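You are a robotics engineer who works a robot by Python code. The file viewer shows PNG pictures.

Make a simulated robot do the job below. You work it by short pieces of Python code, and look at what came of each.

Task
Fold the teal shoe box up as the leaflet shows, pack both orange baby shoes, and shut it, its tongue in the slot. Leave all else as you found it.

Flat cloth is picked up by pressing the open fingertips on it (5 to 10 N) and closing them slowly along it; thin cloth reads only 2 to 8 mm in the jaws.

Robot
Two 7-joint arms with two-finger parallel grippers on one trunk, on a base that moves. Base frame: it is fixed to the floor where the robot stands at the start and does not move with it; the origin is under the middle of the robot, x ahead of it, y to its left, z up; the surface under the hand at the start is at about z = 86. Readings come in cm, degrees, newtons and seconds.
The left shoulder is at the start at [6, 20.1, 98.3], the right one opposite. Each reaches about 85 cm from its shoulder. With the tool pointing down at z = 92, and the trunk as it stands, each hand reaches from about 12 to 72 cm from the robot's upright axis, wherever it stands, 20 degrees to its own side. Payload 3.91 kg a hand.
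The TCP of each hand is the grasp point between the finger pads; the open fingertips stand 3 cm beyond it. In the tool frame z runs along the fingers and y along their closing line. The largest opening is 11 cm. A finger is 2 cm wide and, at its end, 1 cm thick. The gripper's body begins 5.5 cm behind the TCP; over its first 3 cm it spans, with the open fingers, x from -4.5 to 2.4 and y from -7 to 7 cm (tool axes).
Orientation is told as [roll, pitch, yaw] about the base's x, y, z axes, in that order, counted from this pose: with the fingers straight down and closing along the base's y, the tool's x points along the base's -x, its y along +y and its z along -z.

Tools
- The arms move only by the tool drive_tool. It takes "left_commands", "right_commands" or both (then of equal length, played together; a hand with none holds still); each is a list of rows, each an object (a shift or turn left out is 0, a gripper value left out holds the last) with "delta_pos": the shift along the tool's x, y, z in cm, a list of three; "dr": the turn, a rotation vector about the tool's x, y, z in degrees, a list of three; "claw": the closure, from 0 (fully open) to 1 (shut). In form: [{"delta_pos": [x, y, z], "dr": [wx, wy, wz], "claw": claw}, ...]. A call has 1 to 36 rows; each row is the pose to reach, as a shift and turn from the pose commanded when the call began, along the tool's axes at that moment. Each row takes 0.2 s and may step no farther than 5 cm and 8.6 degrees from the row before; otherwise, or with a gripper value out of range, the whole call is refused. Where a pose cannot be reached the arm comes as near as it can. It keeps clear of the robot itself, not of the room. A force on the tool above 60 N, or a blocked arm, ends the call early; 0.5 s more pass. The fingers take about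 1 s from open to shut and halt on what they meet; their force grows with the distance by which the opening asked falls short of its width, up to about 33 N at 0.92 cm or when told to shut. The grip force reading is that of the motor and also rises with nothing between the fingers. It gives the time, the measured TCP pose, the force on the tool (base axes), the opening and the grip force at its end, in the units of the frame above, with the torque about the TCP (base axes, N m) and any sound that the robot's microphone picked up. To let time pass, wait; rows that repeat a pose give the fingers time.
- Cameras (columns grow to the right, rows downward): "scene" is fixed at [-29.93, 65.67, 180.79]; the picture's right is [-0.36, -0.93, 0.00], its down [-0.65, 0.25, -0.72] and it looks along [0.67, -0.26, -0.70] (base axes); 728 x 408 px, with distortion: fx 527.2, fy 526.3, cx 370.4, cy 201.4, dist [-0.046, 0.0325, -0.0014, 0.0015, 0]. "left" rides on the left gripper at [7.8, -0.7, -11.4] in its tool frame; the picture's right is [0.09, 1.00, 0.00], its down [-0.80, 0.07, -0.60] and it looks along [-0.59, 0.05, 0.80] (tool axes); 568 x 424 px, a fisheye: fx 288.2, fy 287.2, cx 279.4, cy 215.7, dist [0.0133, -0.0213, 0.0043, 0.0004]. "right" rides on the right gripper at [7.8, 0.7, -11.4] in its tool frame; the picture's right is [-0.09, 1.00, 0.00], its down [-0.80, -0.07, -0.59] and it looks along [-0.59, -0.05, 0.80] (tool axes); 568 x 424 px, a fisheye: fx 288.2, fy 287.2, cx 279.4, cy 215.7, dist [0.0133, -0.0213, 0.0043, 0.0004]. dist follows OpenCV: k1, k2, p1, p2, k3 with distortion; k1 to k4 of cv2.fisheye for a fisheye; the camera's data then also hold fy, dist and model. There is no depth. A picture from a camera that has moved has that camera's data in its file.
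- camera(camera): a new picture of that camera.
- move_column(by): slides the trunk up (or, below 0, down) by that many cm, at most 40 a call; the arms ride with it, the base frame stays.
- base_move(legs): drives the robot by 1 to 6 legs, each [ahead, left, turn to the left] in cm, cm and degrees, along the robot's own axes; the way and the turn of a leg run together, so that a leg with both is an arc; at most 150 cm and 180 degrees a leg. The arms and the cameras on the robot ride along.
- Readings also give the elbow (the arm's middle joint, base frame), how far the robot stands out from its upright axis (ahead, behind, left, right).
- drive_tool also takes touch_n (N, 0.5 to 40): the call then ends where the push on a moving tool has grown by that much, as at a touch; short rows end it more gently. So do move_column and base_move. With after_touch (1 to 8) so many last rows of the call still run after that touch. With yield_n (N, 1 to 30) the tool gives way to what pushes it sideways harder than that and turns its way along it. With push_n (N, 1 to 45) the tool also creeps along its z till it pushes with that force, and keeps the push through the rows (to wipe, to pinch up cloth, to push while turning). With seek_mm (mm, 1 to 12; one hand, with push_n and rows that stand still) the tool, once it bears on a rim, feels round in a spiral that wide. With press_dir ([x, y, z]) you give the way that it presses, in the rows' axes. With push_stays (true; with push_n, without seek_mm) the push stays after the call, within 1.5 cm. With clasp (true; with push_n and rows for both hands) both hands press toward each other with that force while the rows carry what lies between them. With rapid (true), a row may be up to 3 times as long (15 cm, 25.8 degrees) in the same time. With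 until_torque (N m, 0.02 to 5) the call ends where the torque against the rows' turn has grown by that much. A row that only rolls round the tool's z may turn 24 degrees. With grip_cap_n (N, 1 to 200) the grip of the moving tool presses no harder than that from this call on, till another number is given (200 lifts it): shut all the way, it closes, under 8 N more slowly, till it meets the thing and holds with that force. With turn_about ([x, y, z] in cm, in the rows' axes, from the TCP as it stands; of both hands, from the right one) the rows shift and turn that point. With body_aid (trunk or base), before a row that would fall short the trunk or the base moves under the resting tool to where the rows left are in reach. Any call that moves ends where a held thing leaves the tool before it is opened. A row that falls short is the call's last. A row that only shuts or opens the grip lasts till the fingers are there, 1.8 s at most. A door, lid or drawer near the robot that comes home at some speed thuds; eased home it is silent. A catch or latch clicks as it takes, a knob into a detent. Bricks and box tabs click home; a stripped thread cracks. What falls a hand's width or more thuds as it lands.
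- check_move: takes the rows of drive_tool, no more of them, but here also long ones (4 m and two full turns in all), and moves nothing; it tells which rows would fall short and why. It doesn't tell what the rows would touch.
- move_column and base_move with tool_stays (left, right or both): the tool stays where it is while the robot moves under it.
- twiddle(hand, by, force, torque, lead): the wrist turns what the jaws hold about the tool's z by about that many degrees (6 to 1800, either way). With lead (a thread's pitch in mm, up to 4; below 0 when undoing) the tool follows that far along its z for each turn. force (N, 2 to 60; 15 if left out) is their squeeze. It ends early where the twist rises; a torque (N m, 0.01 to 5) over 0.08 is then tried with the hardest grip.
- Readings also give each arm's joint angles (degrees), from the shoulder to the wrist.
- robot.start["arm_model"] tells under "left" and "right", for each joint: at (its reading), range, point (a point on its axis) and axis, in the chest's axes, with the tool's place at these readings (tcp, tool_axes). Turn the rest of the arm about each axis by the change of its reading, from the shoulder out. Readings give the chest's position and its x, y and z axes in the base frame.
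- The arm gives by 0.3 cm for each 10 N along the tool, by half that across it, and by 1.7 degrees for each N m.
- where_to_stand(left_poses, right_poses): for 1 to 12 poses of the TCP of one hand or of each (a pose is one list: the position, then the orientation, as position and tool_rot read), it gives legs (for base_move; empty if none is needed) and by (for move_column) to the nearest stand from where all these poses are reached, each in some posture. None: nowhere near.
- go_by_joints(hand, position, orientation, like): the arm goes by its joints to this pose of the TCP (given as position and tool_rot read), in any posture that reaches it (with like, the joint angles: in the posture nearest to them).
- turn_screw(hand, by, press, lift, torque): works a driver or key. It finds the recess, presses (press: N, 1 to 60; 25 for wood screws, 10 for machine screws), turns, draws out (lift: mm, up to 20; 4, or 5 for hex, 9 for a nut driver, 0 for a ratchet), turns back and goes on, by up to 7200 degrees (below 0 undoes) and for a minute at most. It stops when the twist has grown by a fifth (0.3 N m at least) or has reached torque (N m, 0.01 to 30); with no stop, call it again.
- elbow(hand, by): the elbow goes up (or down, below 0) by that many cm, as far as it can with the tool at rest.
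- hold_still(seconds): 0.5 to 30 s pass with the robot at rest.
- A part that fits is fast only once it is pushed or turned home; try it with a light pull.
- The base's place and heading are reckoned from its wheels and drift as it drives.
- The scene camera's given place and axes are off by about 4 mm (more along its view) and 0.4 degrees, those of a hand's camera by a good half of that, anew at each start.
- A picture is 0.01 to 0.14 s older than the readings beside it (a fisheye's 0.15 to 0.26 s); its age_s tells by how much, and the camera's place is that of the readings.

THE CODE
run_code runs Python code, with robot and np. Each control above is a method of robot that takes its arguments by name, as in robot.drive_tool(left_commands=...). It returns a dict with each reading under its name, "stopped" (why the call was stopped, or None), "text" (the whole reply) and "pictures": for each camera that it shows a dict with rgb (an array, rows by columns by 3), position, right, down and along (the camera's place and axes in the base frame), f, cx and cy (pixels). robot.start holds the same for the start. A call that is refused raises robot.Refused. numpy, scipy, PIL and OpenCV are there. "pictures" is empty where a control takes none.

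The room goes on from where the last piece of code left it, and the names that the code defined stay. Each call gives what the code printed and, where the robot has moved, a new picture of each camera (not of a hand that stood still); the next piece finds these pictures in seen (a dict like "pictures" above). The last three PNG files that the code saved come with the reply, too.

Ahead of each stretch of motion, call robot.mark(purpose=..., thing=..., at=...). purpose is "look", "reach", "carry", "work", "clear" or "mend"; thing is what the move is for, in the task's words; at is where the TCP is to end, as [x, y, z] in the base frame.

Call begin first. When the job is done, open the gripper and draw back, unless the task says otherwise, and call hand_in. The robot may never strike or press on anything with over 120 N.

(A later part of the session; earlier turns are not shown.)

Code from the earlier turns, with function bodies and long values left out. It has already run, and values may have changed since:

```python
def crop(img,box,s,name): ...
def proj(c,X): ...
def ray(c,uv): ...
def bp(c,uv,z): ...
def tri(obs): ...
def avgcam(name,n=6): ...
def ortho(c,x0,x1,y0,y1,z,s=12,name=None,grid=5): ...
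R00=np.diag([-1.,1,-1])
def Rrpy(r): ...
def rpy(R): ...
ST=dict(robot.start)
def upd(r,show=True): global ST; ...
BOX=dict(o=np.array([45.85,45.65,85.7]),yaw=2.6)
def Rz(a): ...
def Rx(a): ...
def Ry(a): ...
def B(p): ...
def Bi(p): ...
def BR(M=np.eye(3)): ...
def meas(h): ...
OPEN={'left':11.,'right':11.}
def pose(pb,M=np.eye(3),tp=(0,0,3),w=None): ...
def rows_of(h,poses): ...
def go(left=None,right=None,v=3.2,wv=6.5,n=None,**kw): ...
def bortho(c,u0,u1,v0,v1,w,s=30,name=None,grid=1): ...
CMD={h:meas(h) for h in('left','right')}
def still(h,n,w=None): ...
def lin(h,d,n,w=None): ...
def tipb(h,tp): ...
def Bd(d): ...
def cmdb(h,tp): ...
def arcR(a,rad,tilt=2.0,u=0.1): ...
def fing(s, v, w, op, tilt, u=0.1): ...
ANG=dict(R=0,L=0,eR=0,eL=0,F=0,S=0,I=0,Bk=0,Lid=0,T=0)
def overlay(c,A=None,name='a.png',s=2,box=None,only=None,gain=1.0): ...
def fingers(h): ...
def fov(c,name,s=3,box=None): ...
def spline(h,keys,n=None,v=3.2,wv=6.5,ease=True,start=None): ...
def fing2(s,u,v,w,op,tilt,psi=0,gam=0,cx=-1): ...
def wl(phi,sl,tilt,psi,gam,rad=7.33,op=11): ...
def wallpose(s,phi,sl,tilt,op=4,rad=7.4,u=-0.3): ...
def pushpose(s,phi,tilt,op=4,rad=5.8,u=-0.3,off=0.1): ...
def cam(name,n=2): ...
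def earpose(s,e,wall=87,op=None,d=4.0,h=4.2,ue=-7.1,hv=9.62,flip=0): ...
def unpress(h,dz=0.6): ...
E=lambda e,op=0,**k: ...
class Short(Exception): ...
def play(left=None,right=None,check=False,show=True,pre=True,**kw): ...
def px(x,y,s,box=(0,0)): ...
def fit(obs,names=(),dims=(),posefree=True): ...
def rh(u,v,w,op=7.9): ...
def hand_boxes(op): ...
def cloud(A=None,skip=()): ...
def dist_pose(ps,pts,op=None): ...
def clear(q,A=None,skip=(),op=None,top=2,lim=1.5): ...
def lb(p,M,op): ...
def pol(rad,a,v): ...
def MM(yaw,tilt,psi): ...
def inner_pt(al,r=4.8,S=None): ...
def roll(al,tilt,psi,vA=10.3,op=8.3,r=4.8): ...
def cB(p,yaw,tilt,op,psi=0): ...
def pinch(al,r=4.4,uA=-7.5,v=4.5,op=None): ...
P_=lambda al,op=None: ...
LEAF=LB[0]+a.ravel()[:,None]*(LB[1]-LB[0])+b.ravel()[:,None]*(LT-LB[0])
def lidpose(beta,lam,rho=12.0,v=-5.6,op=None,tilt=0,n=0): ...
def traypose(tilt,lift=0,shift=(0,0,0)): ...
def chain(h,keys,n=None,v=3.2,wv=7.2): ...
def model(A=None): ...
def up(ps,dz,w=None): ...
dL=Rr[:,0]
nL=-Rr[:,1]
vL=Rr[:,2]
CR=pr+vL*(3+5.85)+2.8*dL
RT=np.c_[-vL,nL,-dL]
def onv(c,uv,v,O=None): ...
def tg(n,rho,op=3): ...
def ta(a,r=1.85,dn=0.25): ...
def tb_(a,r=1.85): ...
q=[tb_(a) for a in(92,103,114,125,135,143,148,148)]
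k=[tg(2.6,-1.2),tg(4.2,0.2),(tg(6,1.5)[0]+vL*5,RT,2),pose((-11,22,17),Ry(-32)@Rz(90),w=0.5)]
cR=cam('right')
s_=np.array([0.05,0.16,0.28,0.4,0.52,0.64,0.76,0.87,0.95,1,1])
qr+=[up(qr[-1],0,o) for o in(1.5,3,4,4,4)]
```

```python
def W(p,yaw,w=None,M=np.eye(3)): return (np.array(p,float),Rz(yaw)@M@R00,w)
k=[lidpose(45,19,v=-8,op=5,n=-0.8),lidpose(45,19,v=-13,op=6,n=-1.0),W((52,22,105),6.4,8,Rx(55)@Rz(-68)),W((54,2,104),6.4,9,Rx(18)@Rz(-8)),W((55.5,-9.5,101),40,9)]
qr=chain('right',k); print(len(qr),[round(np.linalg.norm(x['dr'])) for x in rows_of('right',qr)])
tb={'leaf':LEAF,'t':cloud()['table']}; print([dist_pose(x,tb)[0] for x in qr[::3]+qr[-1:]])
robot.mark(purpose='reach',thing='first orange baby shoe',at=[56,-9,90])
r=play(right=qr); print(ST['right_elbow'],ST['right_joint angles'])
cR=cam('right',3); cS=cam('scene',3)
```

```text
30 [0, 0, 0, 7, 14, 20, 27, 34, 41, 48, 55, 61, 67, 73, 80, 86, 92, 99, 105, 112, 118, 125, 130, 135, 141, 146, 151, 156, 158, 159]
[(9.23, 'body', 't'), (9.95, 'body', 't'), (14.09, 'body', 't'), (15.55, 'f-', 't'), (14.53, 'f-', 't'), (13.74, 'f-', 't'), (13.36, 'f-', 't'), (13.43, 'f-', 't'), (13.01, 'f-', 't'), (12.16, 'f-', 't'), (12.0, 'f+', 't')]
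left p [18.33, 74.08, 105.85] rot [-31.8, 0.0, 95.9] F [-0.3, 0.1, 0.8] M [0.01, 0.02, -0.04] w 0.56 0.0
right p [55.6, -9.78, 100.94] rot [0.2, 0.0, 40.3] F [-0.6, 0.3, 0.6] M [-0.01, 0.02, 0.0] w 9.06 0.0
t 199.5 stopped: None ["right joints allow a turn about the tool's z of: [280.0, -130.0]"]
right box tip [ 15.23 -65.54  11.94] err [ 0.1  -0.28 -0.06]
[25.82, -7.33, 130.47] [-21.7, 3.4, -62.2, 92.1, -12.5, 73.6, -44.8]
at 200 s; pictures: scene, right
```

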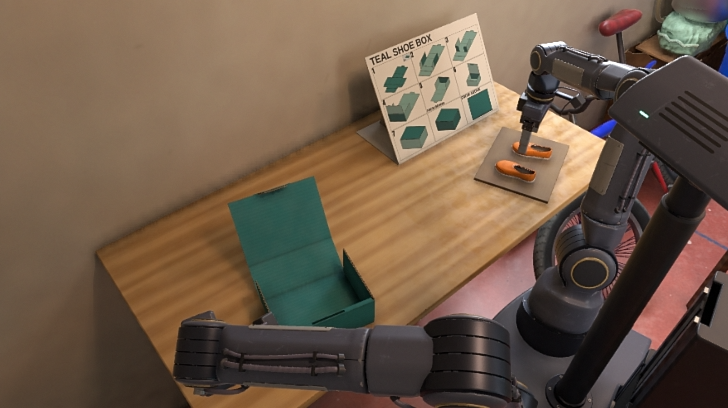

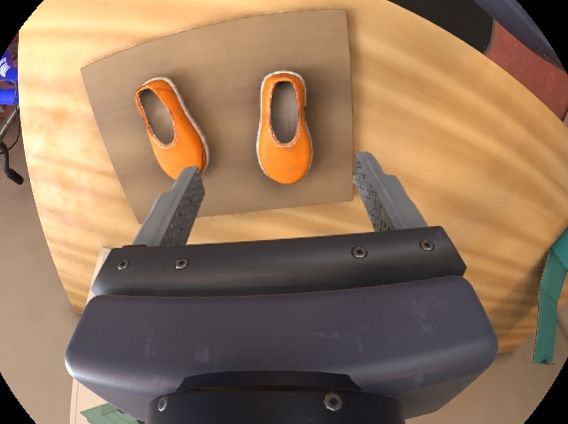

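```python
ortho(cR,44,70,-30,0,87.2,34,'a.png',grid=2); crop(cS['rgb'],(470,120,580,210),9,'b.png'); crop(cR['rgb'],(110,50,350,210),4.5,'c.png')
```

```text
at 200 s; pictures: a.png, b.png, c.png
```

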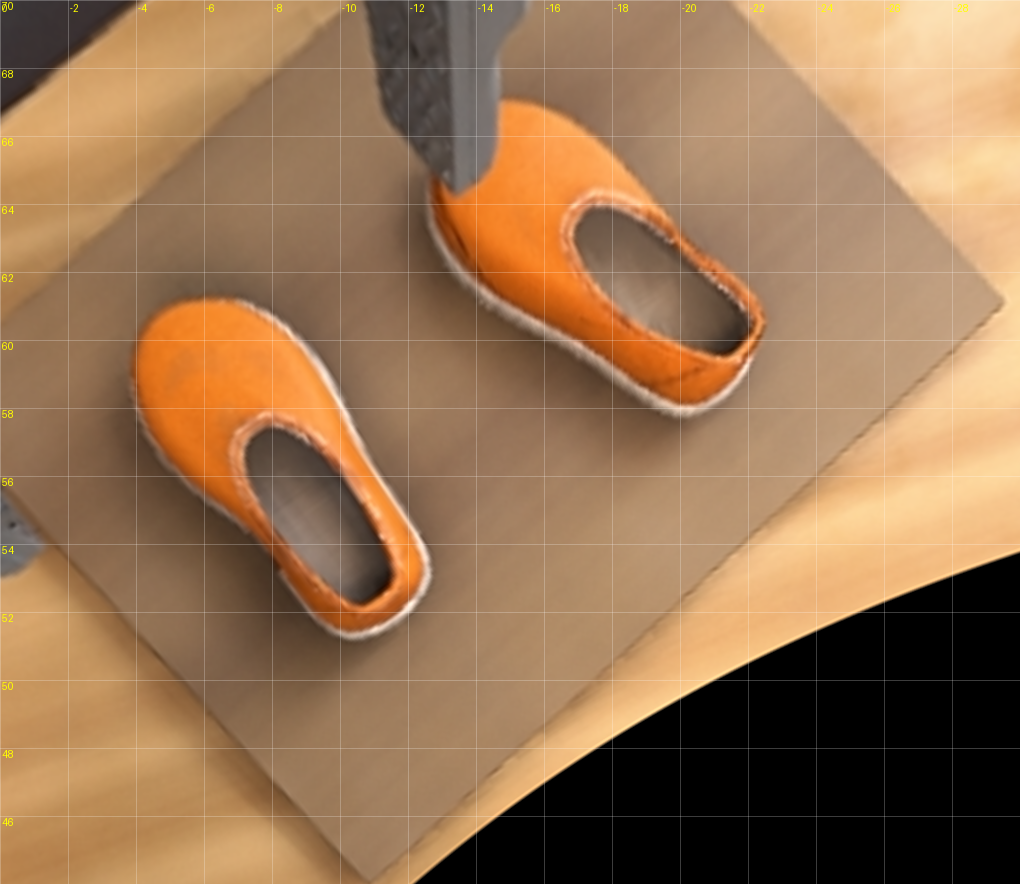

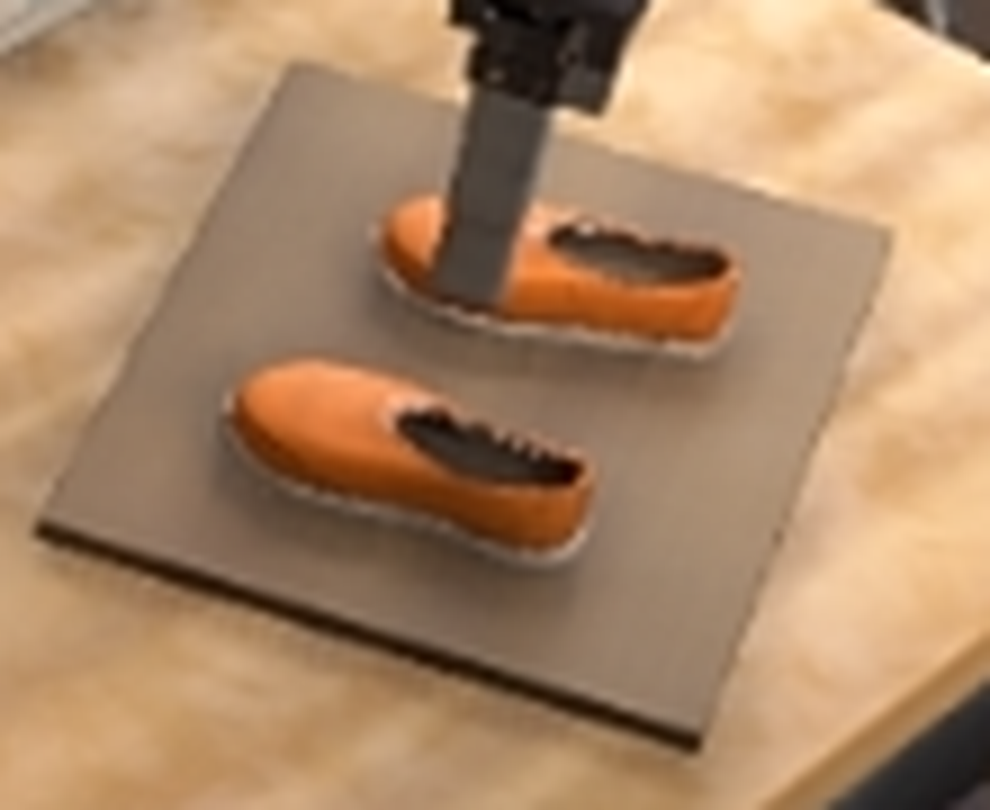

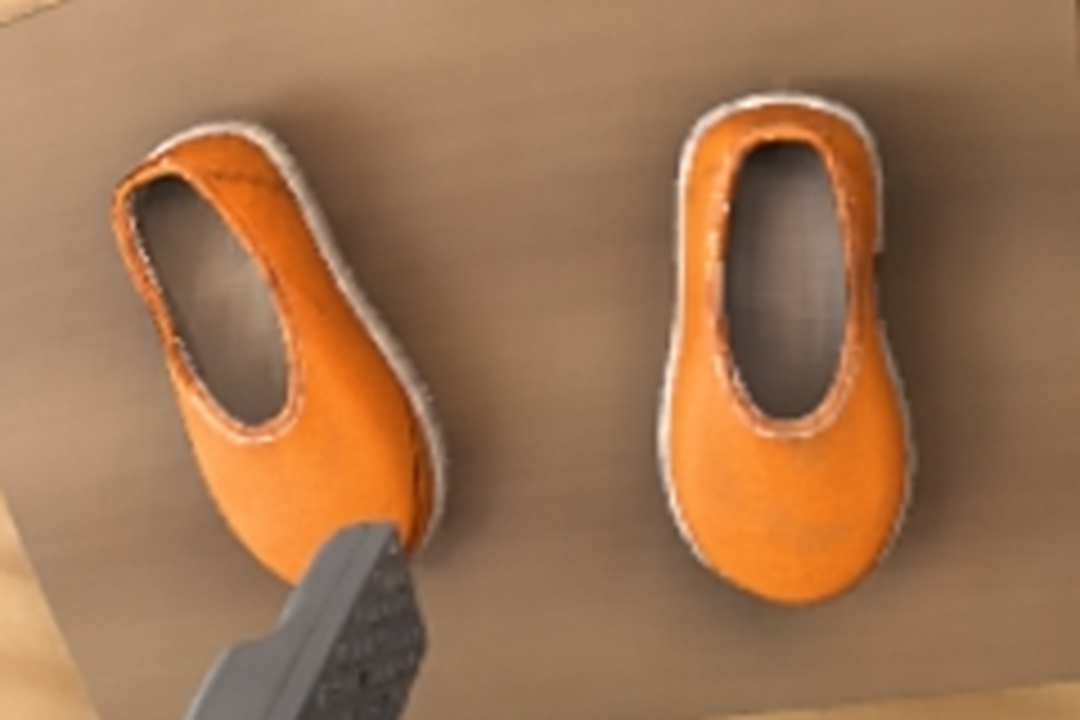

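```python
CMD['right']=meas('right')
k=[W((55.35,-9.1,94.5),36.5,7.5),W((55.3,-9.1,90.25),36,7.2)]
robot.mark(purpose='reach',thing='first orange baby shoe',at=k[-1][0].tolist())
q=spline('right',k,v=2.5); q+=[up(q[-1],0,o) for o in(5.5,4,3,3,3)]
r=play(right=q,grip_cap_n=12)
```

```text
left p [18.3, 74.1, 105.85] rot [-31.8, 0.0, 95.9] F [0.6, -0.1, -0.9] M [0.03, -0.01, 0.01] w 0.56 0.0
right p [55.33, -9.06, 90.23] rot [-0.1, -0.2, 35.8] F [-1.5, 0.1, 1.1] M [-0.01, 0.02, 0.0] w 4.74 9.7
t 204.9 stopped: None ["right joints allow a turn about the tool's z of: [280.0, -130.0]"]
right box tip [ 15.06 -64.8    1.23] err [ 0.03  0.04 -0.02]
at 205 s; pictures: scene, right
```

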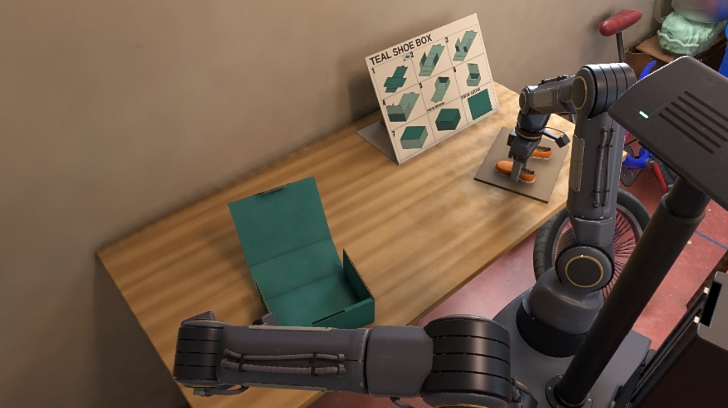

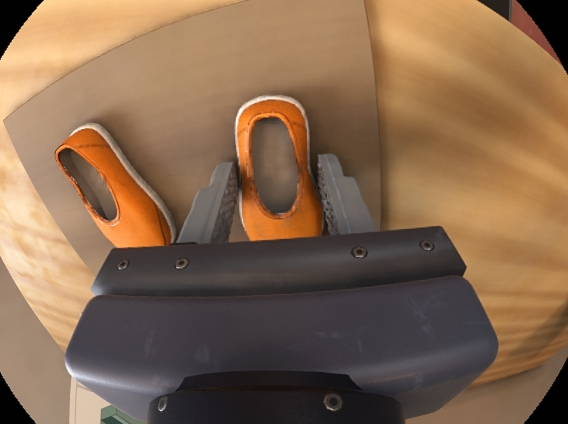

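```python
k=[W((55,-8.3,94.5),35),W((49,6,100),27),pose((-0.3,-12,11.5),Rz(3)),pose((-0.5,2.2,10.5)),pose((-0.5,3.6,7.5))]
robot.mark(purpose='carry',thing='first orange baby shoe',at=pose((-0.5,3.6,0.7))[0].tolist())
q=[(a,b,None) for a,b,_ in spline('right',k,v=3.9)]; clear(q,op=4.8,lim=2)
r=play(right=q+[q[-1]])
overlay(cam('right'),None,'c.png',2,gain=1.2)
```

```text
left p [18.23, 74.08, 105.7] rot [-31.8, 0.0, 95.9] F [0.2, 0.7, 0.3] M [0.01, 0.0, -0.01] w 0.56 0.0
right p [32.59, 57.42, 96.16] rot [-0.3, -0.1, 6.4] F [0.1, -1.0, -0.5] M [0.03, 0.03, 0.0] w 4.65 9.6
t 210.9 stopped: None ["right joints allow a turn about the tool's z of: [110.0, -250.0]"]
right box tip [-0.1   3.79  7.16] err [ 0.37  0.25 -0.34]
at 211 s; pictures: scene, right, c.png
```

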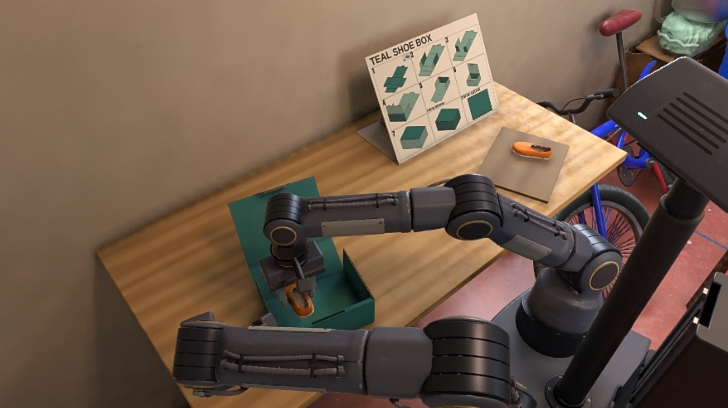

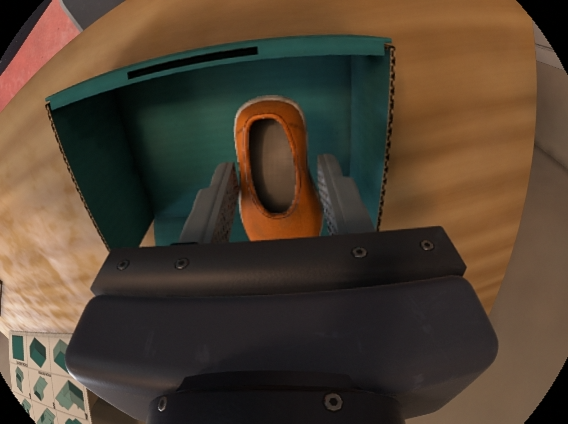

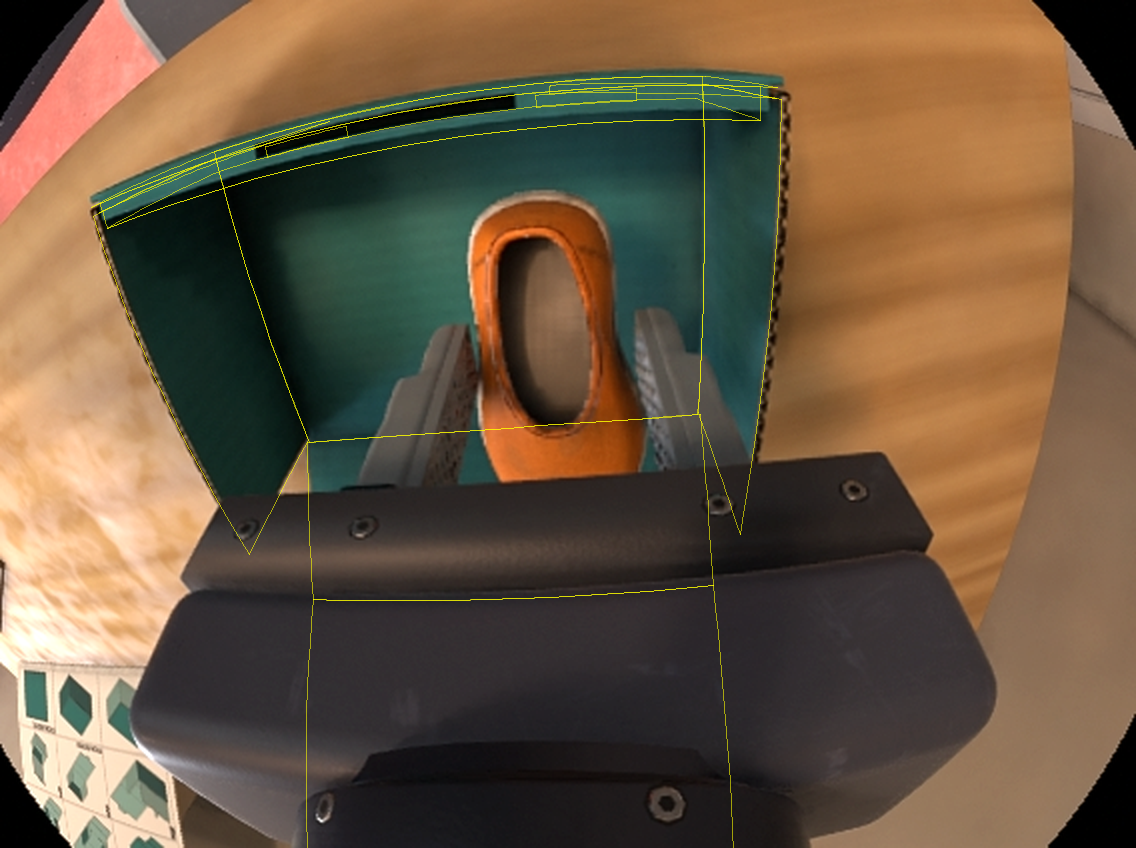

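```python
CMD['right']=meas('right')
def nog(q): return [(a,b,None) for a,b,_ in q]
r=play(right=nog(spline('right',[pose((-0.7,3.7,3.5)),pose((-0.75,3.7,0.1))],12,ease=False)),touch_n=3)
assert r['stopped'] and Bi(meas('right')[0])[2]<4.2
p,R=CMD['right']; OPEN['right']=5.9
q=[(p,R,o) for o in(5.3,5.9,5.9)]
k=[(p+[0,0,4],R,5.9),pose((-0.3,2.5,10),w=6),pose((1,-12,12),Rz(5),w=6.5),W((52,2,100),34,7.4),W((60.8,-16.6,96.5),48,7.4),W((61.5,-17.8,94),49,7.4)]
q+=spline('right',k,v=4.1); print(len(q)); clear(q,lim=0.6)
robot.mark(purpose='reach',thing='second orange baby shoe',at=[61.55,-17.85,90.25])
r=play(right=q)
cR=cam('right',2); ortho(cR,52,70,-28,-8,87.2,40,'a.png',grid=2); crop(cam('scene')['rgb'],(210,160,420,370),5,'b.png')
```

```text
left p [18.23, 74.08, 105.69] rot [-31.8, 0.0, 95.9] F [-0.3, -0.2, 0.4] M [0.02, 0.0, -0.02] w 0.56 0.1
right p [31.78, 57.24, 89.8] rot [-0.3, -0.2, 6.4] F [0.0, 0.5, 0.1] M [-0.01, 0.02, -0.01] w 4.65 9.7
t 214.5 stopped: stopped in row 12 (right hand): the force on the tool changed by as much as was asked; the commanded pose now lies on the row's line, as far along as the tool got ["right joints allow a turn about the tool's z of: [120.0, -260.0]", "stopped in row 12 (right hand): the force on the tool changed by as much as was asked; the commanded pose now lies on the row's line, as far along as the tool got"]
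right box tip [-0.92  3.7   0.8 ] err [-0.18 -0.    0.7 ]
31
0 [(0.53, 'f+', 'floor'), (0.56, 'f-', 'floor')]
1 [(0.53, 'f+', 'floor'), (0.56, 'f-', 'floor')]
2 [(0.53, 'f+', 'floor'), (0.56, 'f-', 'floor')]
left p [18.31, 73.99, 105.74] rot [-31.8, -0.1, 95.9] F [0.4, -0.3, 0.3] M [0.0, 0.02, 0.02] w 0.56 0.1
right p [61.53, -17.64, 93.37] rot [0.2, -0.4, 49.1] F [-0.5, -0.7, -0.2] M [-0.04, 0.0, 0.01] w 7.46 0.0
t 222.2 stopped: None ["right joints allow a turn about the tool's z of: [280.0, -100.0]"]
right box tip [ 20.26 -74.     4.37] err [ 0.03  0.16 -0.63]
at 222 s; pictures: scene, right, a.png, b.png
```

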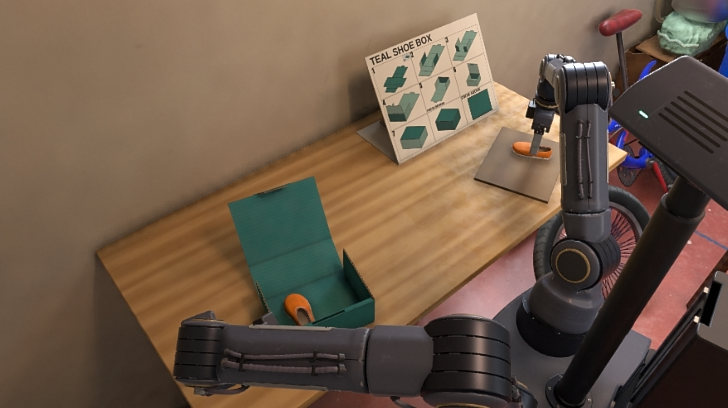

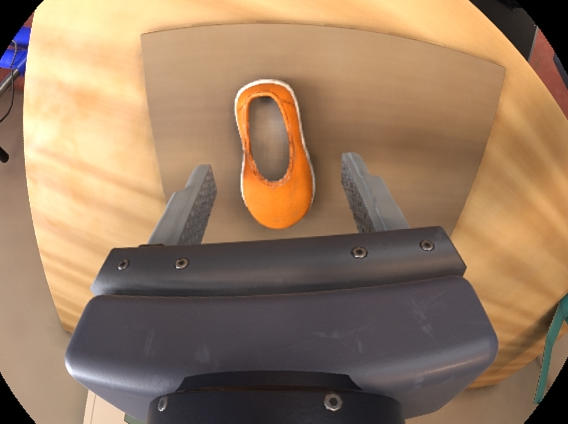

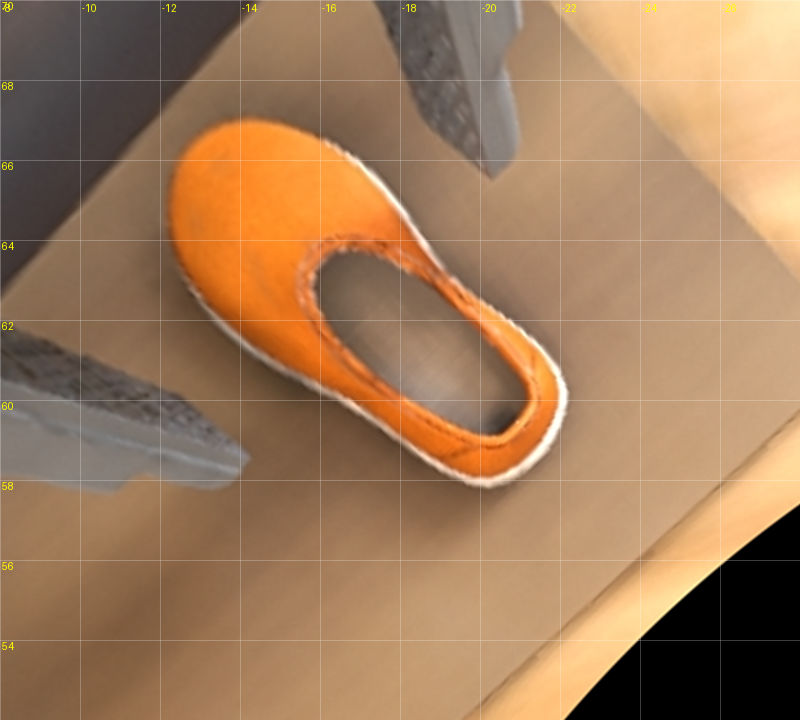

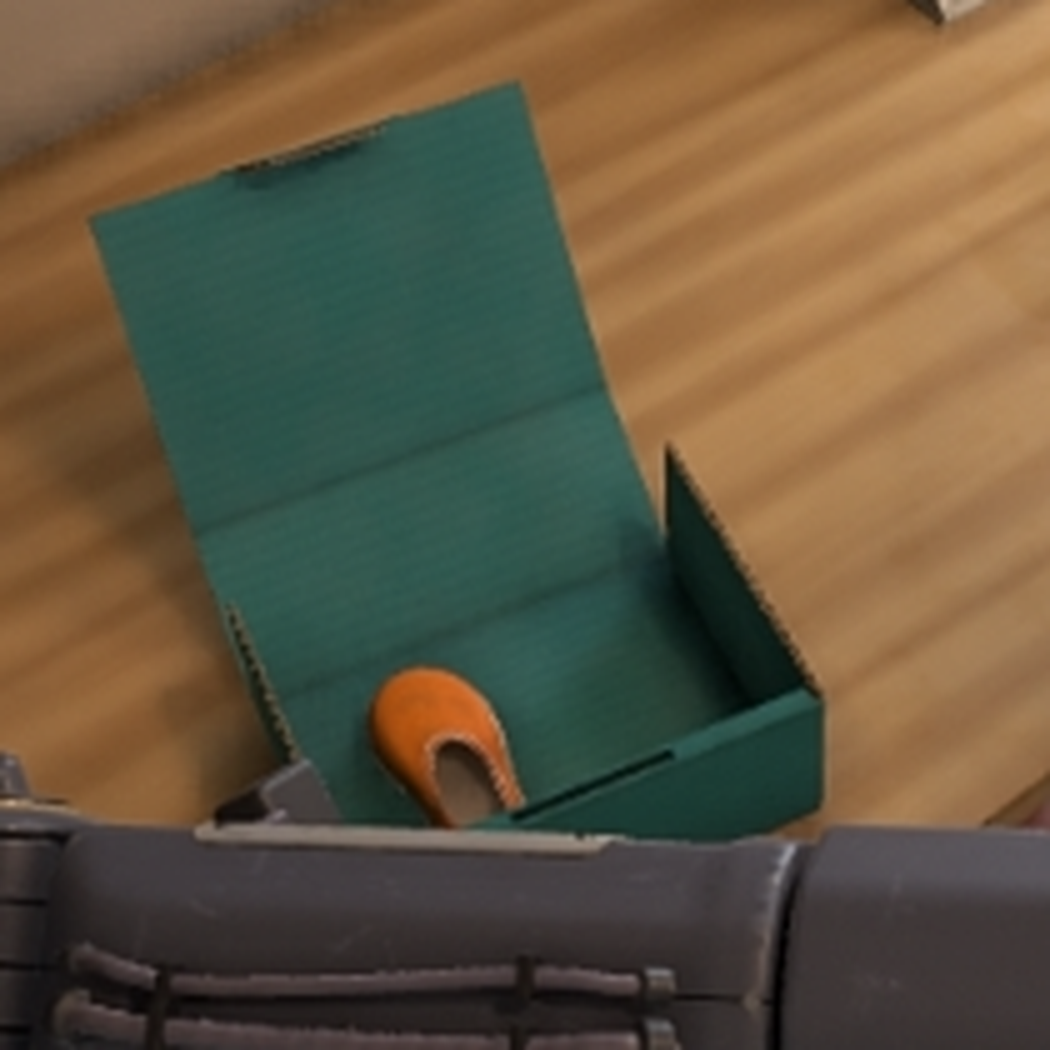

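```python
CMD['right']=meas('right')
q=spline('right',[W((61.65,-17.85,90.25),49,7.0)],v=2); q+=[up(q[-1],0,o) for o in(5.5,4,3,3)]
r=play(right=q,grip_cap_n=12)
assert 4<ST['right_grip_width']<5.3
k=[W((61.2,-17,94.5),48),W((52,0,100),32),pose((0.5,-18,11.8),Rz(5)),pose((-0.8,-5,10.8)),pose((-0.9,-3.7,7.5)),pose((-0.9,-3.7,3.0))]
robot.mark(purpose='carry',thing='second orange baby shoe',at=pose((-0.8,-3.6,0.8))[0].tolist())
q=nog(spline('right',k,v=3.9)); clear(q,op=4.8,lim=1.5)
r=play(right=q)
assert not r['stopped']
CMD['right']=meas('right')
r=play(right=nog(spline('right',[pose((-0.8,-3.6,0.1))],7,ease=False)),touch_n=3)
overlay(cam('right'),None,'c.png',2,gain=1.2)
```

```text
left p [18.3, 74.0, 105.73] rot [-31.8, 0.0, 95.9] F [-1.3, 0.5, 0.7] M [-0.01, 0.01, 0.03] w 0.56 0.0
right p [61.54, -18.08, 90.07] rot [0.4, 0.1, 49.1] F [1.3, 0.5, 2.0] M [0.02, -0.09, 0.02] w 4.8 10.0
t 226.0 stopped: None ["right joints allow a turn about the tool's z of: [290.0, -100.0]"]
right box tip [ 20.19 -74.45   1.07] err [-0.11 -0.23 -0.18]
left p [18.25, 74.14, 105.78] rot [-31.8, 0.0, 95.9] F [-0.7, 0.1, -0.7] M [-0.02, 0.01, 0.04] w 0.56 0.0
right p [32.65, 49.84, 92.22] rot [0.1, 0.3, 6.0] F [-0.7, 0.0, -0.8] M [0.02, 0.01, 0.01] w 4.8 9.9
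t 232.4 stopped: None ["right joints allow a turn about the tool's z of: [130.0, -270.0]"]
right box tip [-0.91 -3.73  3.22] err [ 0.01 -0.03  0.22]
left p [18.25, 74.15, 105.77] rot [-31.8, 0.0, 95.9] F [-0.5, -1.0, -0.4] M [0.04, -0.01, 0.0] w 0.56 0.0
right p [32.78, 49.89, 89.43] rot [-0.1, 0.3, 6.7] F [1.1, -0.2, -0.6] M [0.02, -0.02, 0.02] w 4.8 9.6
t 234.4 stopped: stopped in row 7 (right hand): the force on the tool changed by as much as was asked; the commanded pose now lies on the row's line, as far along as the tool got ["right joints allow a turn about the tool's z of: [130.0, -270.0]", "stopped in row 7 (right hand): the force on the tool changed by as much as was asked; the commanded pose now lies on the row's line, as far along as the tool got"]
right box tip [-0.78 -3.7   0.43] err [ 0.05 -0.09  0.33]
at 234 s; pictures: scene, right, c.png
```

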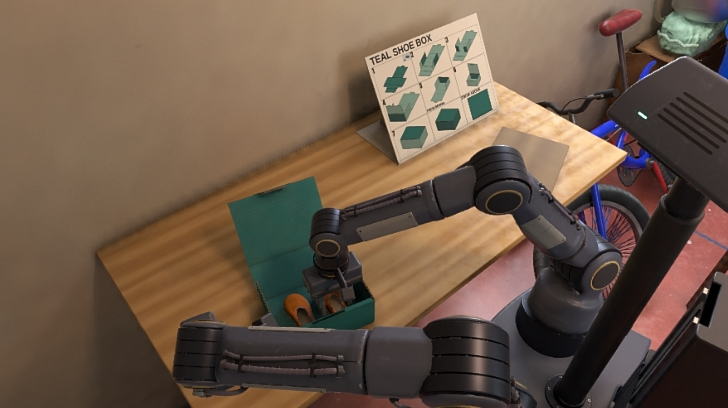

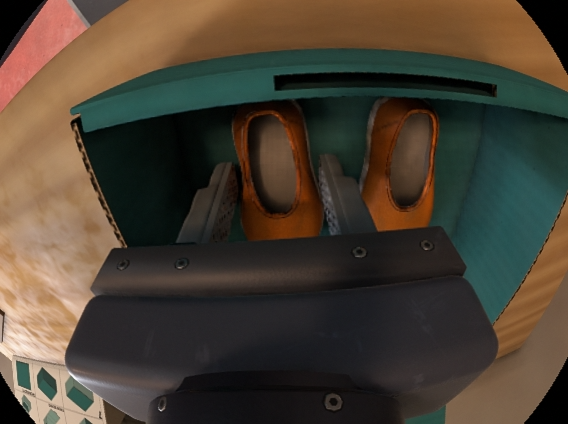

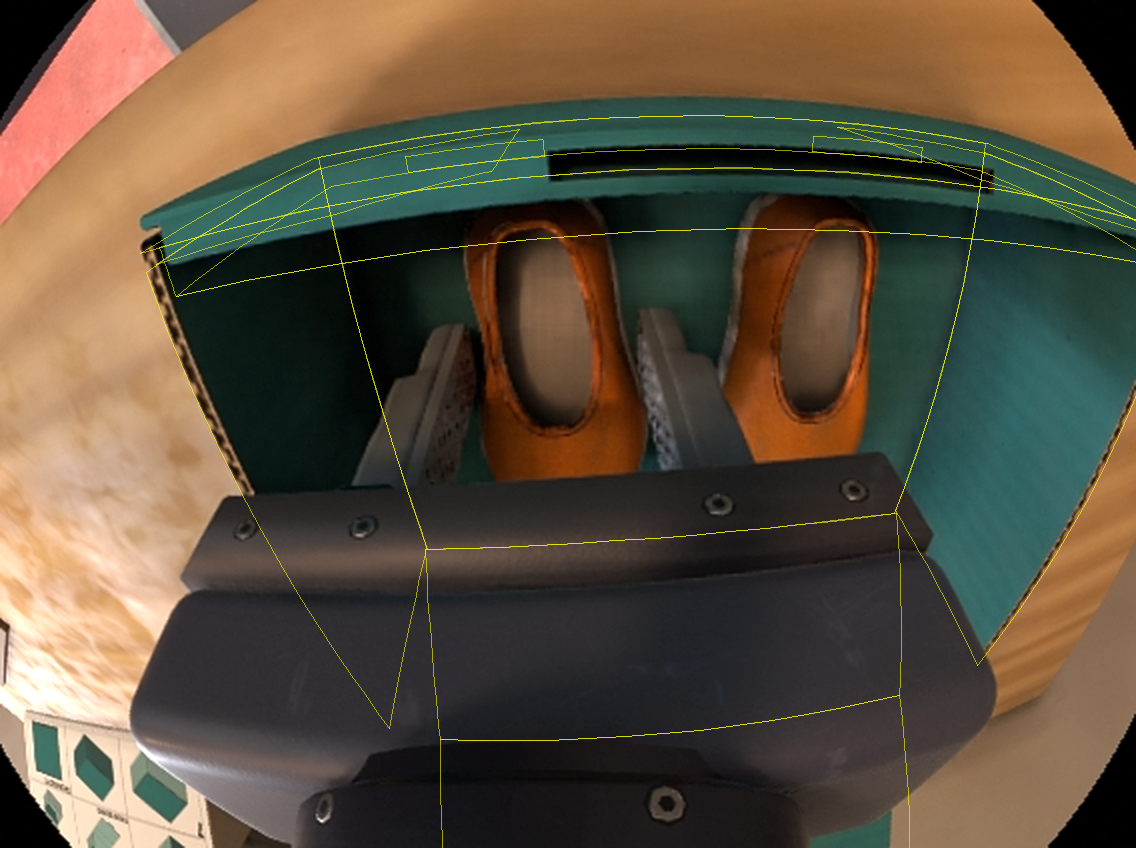

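```python
cR=cam('right',4); bortho(cR,-10,-3,-11,9,8.1,70,'a.png')
cS=cam('scene',4)
o_keep=BOX['o'].copy()
off=np.array([1.0,0.8])  # scene camera's offset on the tray
b=(210,160)
fit([(cS,lambda m:m['Lid'][2],px(89,218,5,b)+off),(cS,lambda m:m['Lid'][3],px(519,82,5,b)+off),(cS,lambda m:m['Lid'][1],px(196,538,5,b)+off),(cS,lambda m:m['Lid'][0],px(605,382,5,b)+off)],('Bk','Lid'),posefree=False)
overlay(cam('left'),None,'b.png',2,gain=1.2); overlay(cS,None,'c.png',5,(200,160,420,370))
```

```text
{'o': array([33.12, 53.65, 86.  ]), 'yaw': np.float64(6.423368269312727)} {'Bk': np.float64(41.1), 'Lid': np.float64(20.4)} {}
[[-0.5, 0.5], [0.4, -1.0], [-1.0, -0.2], [-0.4, 0.2]]
at 234 s; pictures: a.png, b.png, c.png
```

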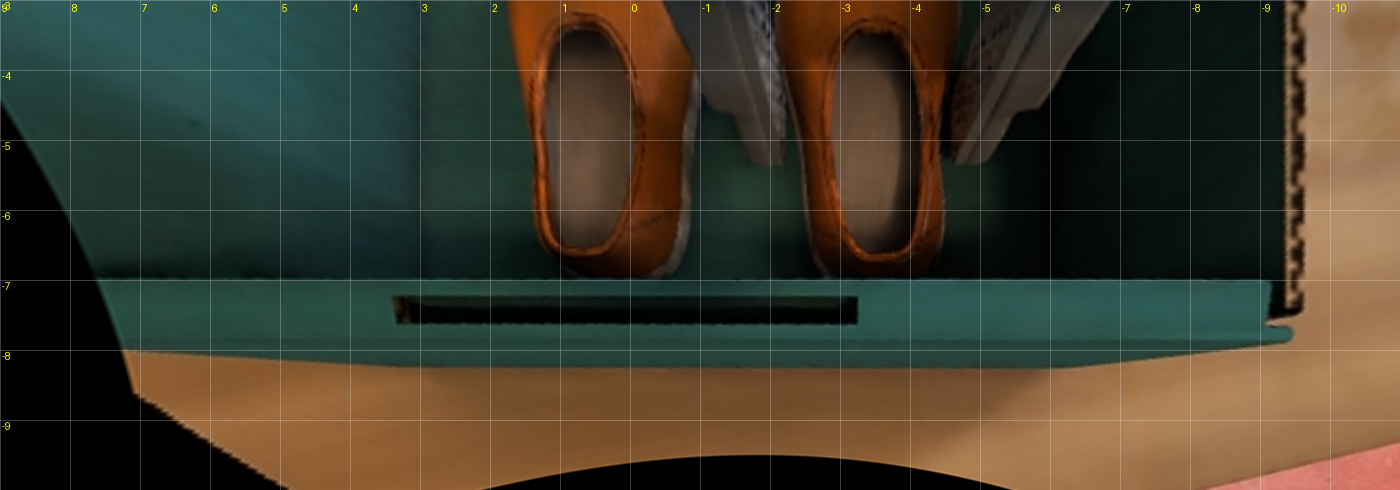

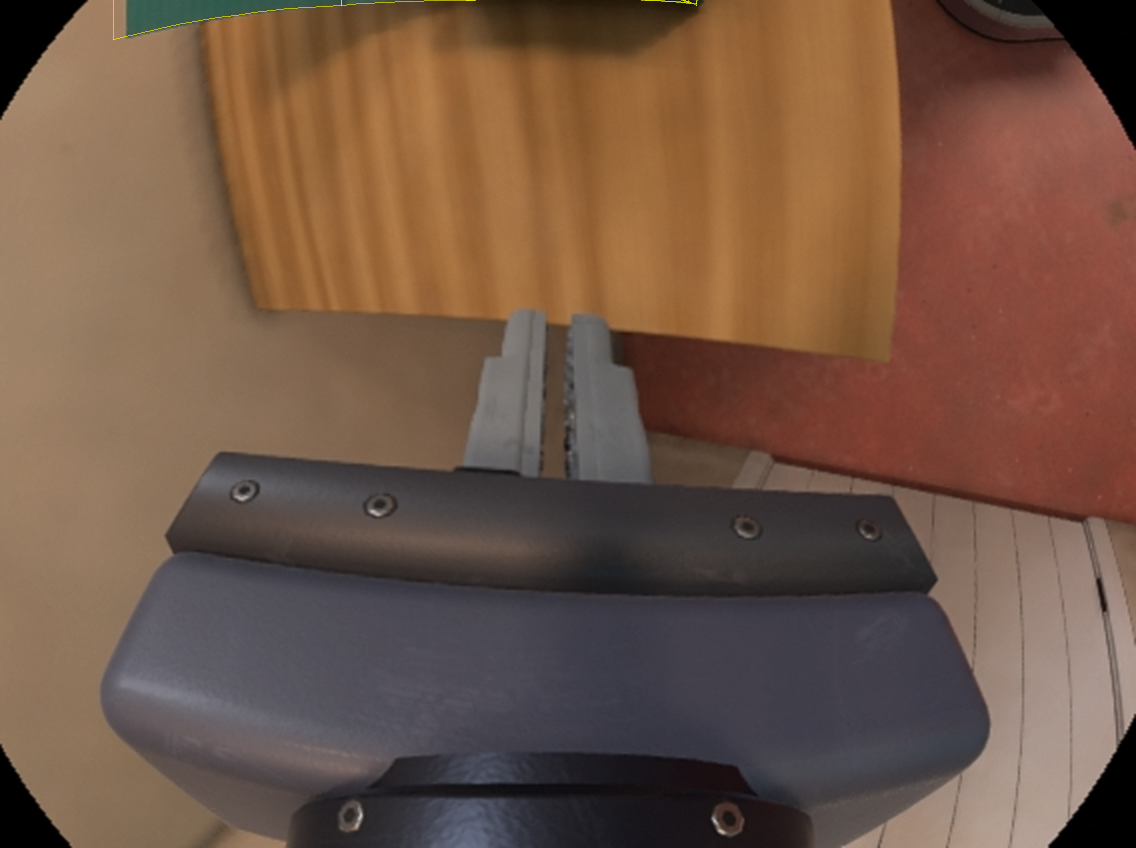

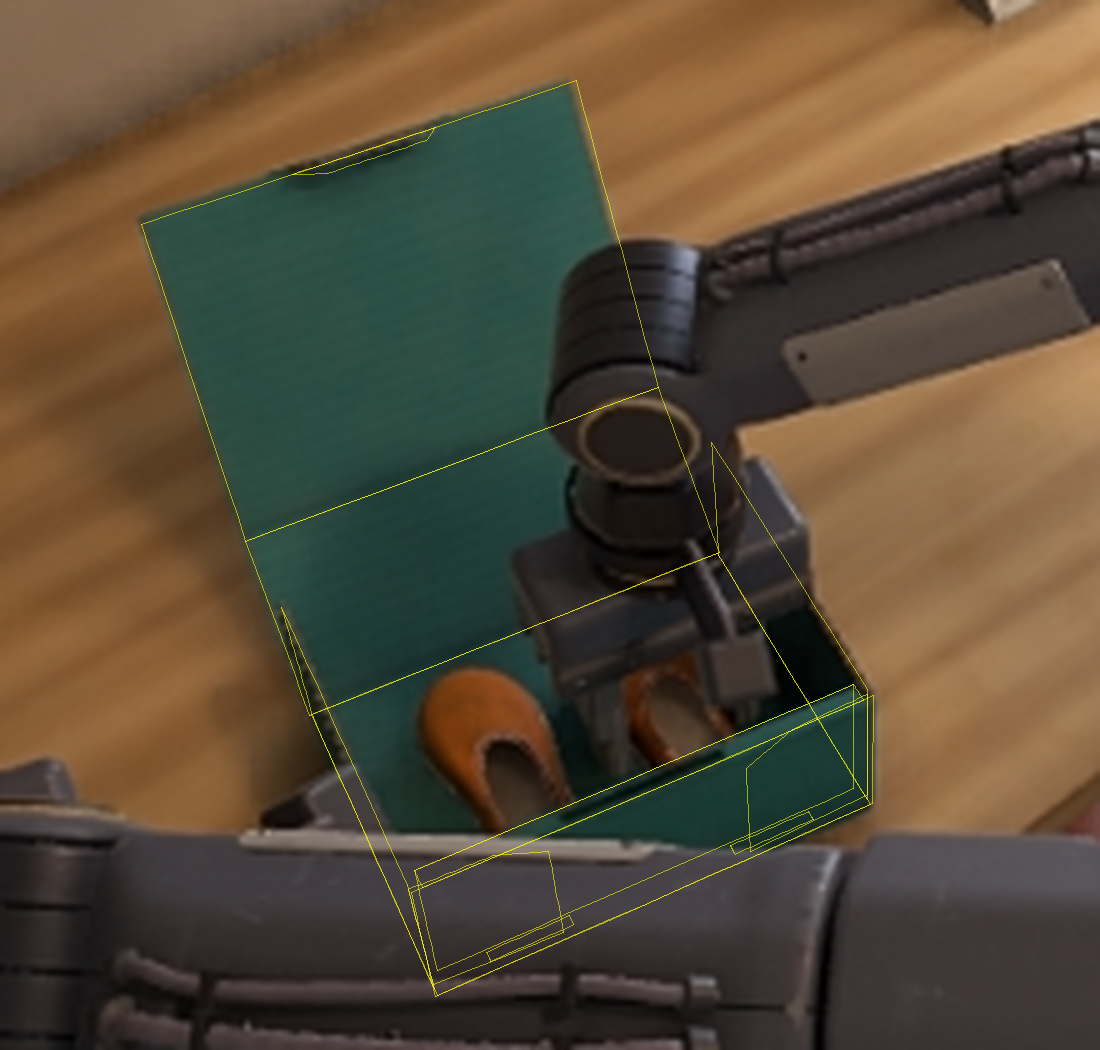

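```python
BOX['o']=B((-0.25,0,0))
p,R=CMD['right']; OPEN['right']=5.9
q0=[(p,R,o) for o in(5.3,5.9,5.9)]
LP=lambda b,l,v=-7.2,op=0,n=0: lidpose(b,l,rho=13.3,v=v,op=op,n=n)
k=[(p+[0,0,4],R,5.9),pose((-0.3,-4,10),w=5.9),pose((5,-14,14),Rx(25)@Rz(-30),w=5),pose((14,-15,17),Rx(62)@Rz(-80),w=4.5),LP(41,20.5,-12,4)]
qr=q0+chain('right',k); print(len(qr)); clear(qr,lim=1.5)
def stop(u=-7.85,w=5.2,v=0.8,tilt=40): return pose((u,v,w),Ry(-tilt)@Rz(90),tp=(0,-1.25,3),w=0.5)
ql=spline('left',[stop(-11,8,9,38),stop(-9,1.2,5.5),stop(-8.3)]); ql=still('left',len(qr)-len(ql),0.5)+ql; clear(ql,lim=1.5)
robot.mark(purpose='reach',thing='teal shoe box: lid edge',at=k[-1][0].tolist())
r=play(ql,qr)
ANG.update(T=81)
overlay(cam('right'),None,'a.png',2,gain=1.2);overlay(cam('left'),None,'b.png',2,gain=1.2)
```

```text
30
0 [(0.17, 'f+', 'floor'), (0.18, 'f-', 'floor')]
1 [(0.17, 'f+', 'floor'), (0.18, 'f-', 'floor')]
2 [(0.17, 'f+', 'floor'), (0.18, 'f-', 'floor')]
3 [(1.4, 'f-u', 'R')]
4 [(1.4, 'f-u', 'R')]
24 [(0.83, 'f+', 'table')]
25 [(-0.25, 'f+', 'table'), (0.58, 'f-', 'table')]
26 [(0.32, 'f+', 'table'), (1.28, 'f-', 'table')]
27 [(1.1, 'f-', 'F')]
28 [(1.02, 'f-', 'F')]
29 [(1.0, 'f-', 'F')]
left p [21.71, 52.93, 92.98] rot [-39.9, 0.1, 95.9] F [-0.3, -0.2, 0.3] M [0.0, 0.0, -0.05] w 0.56 0.0
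right p [54.52, 40.68, 103.25] rot [-90.1, 61.7, -173.7] F [0.0, 1.5, -0.3] M [0.01, -0.04, 0.0] w 4.19 0.0
t 241.4 stopped: None ["left joints allow a turn about the tool's z of: [290.0, -160.0]", "right joints allow a turn about the tool's z of: [100.0, -240.0]"]
left box tip [-9.25  0.54  4.68] err [ 0.04 -0.24  0.29]
right box tip [ 20.06 -12.28  17.25] err [ 0.01 -0.28  0.17]
at 241 s; pictures: scene, right, left, a.png, b.png
```

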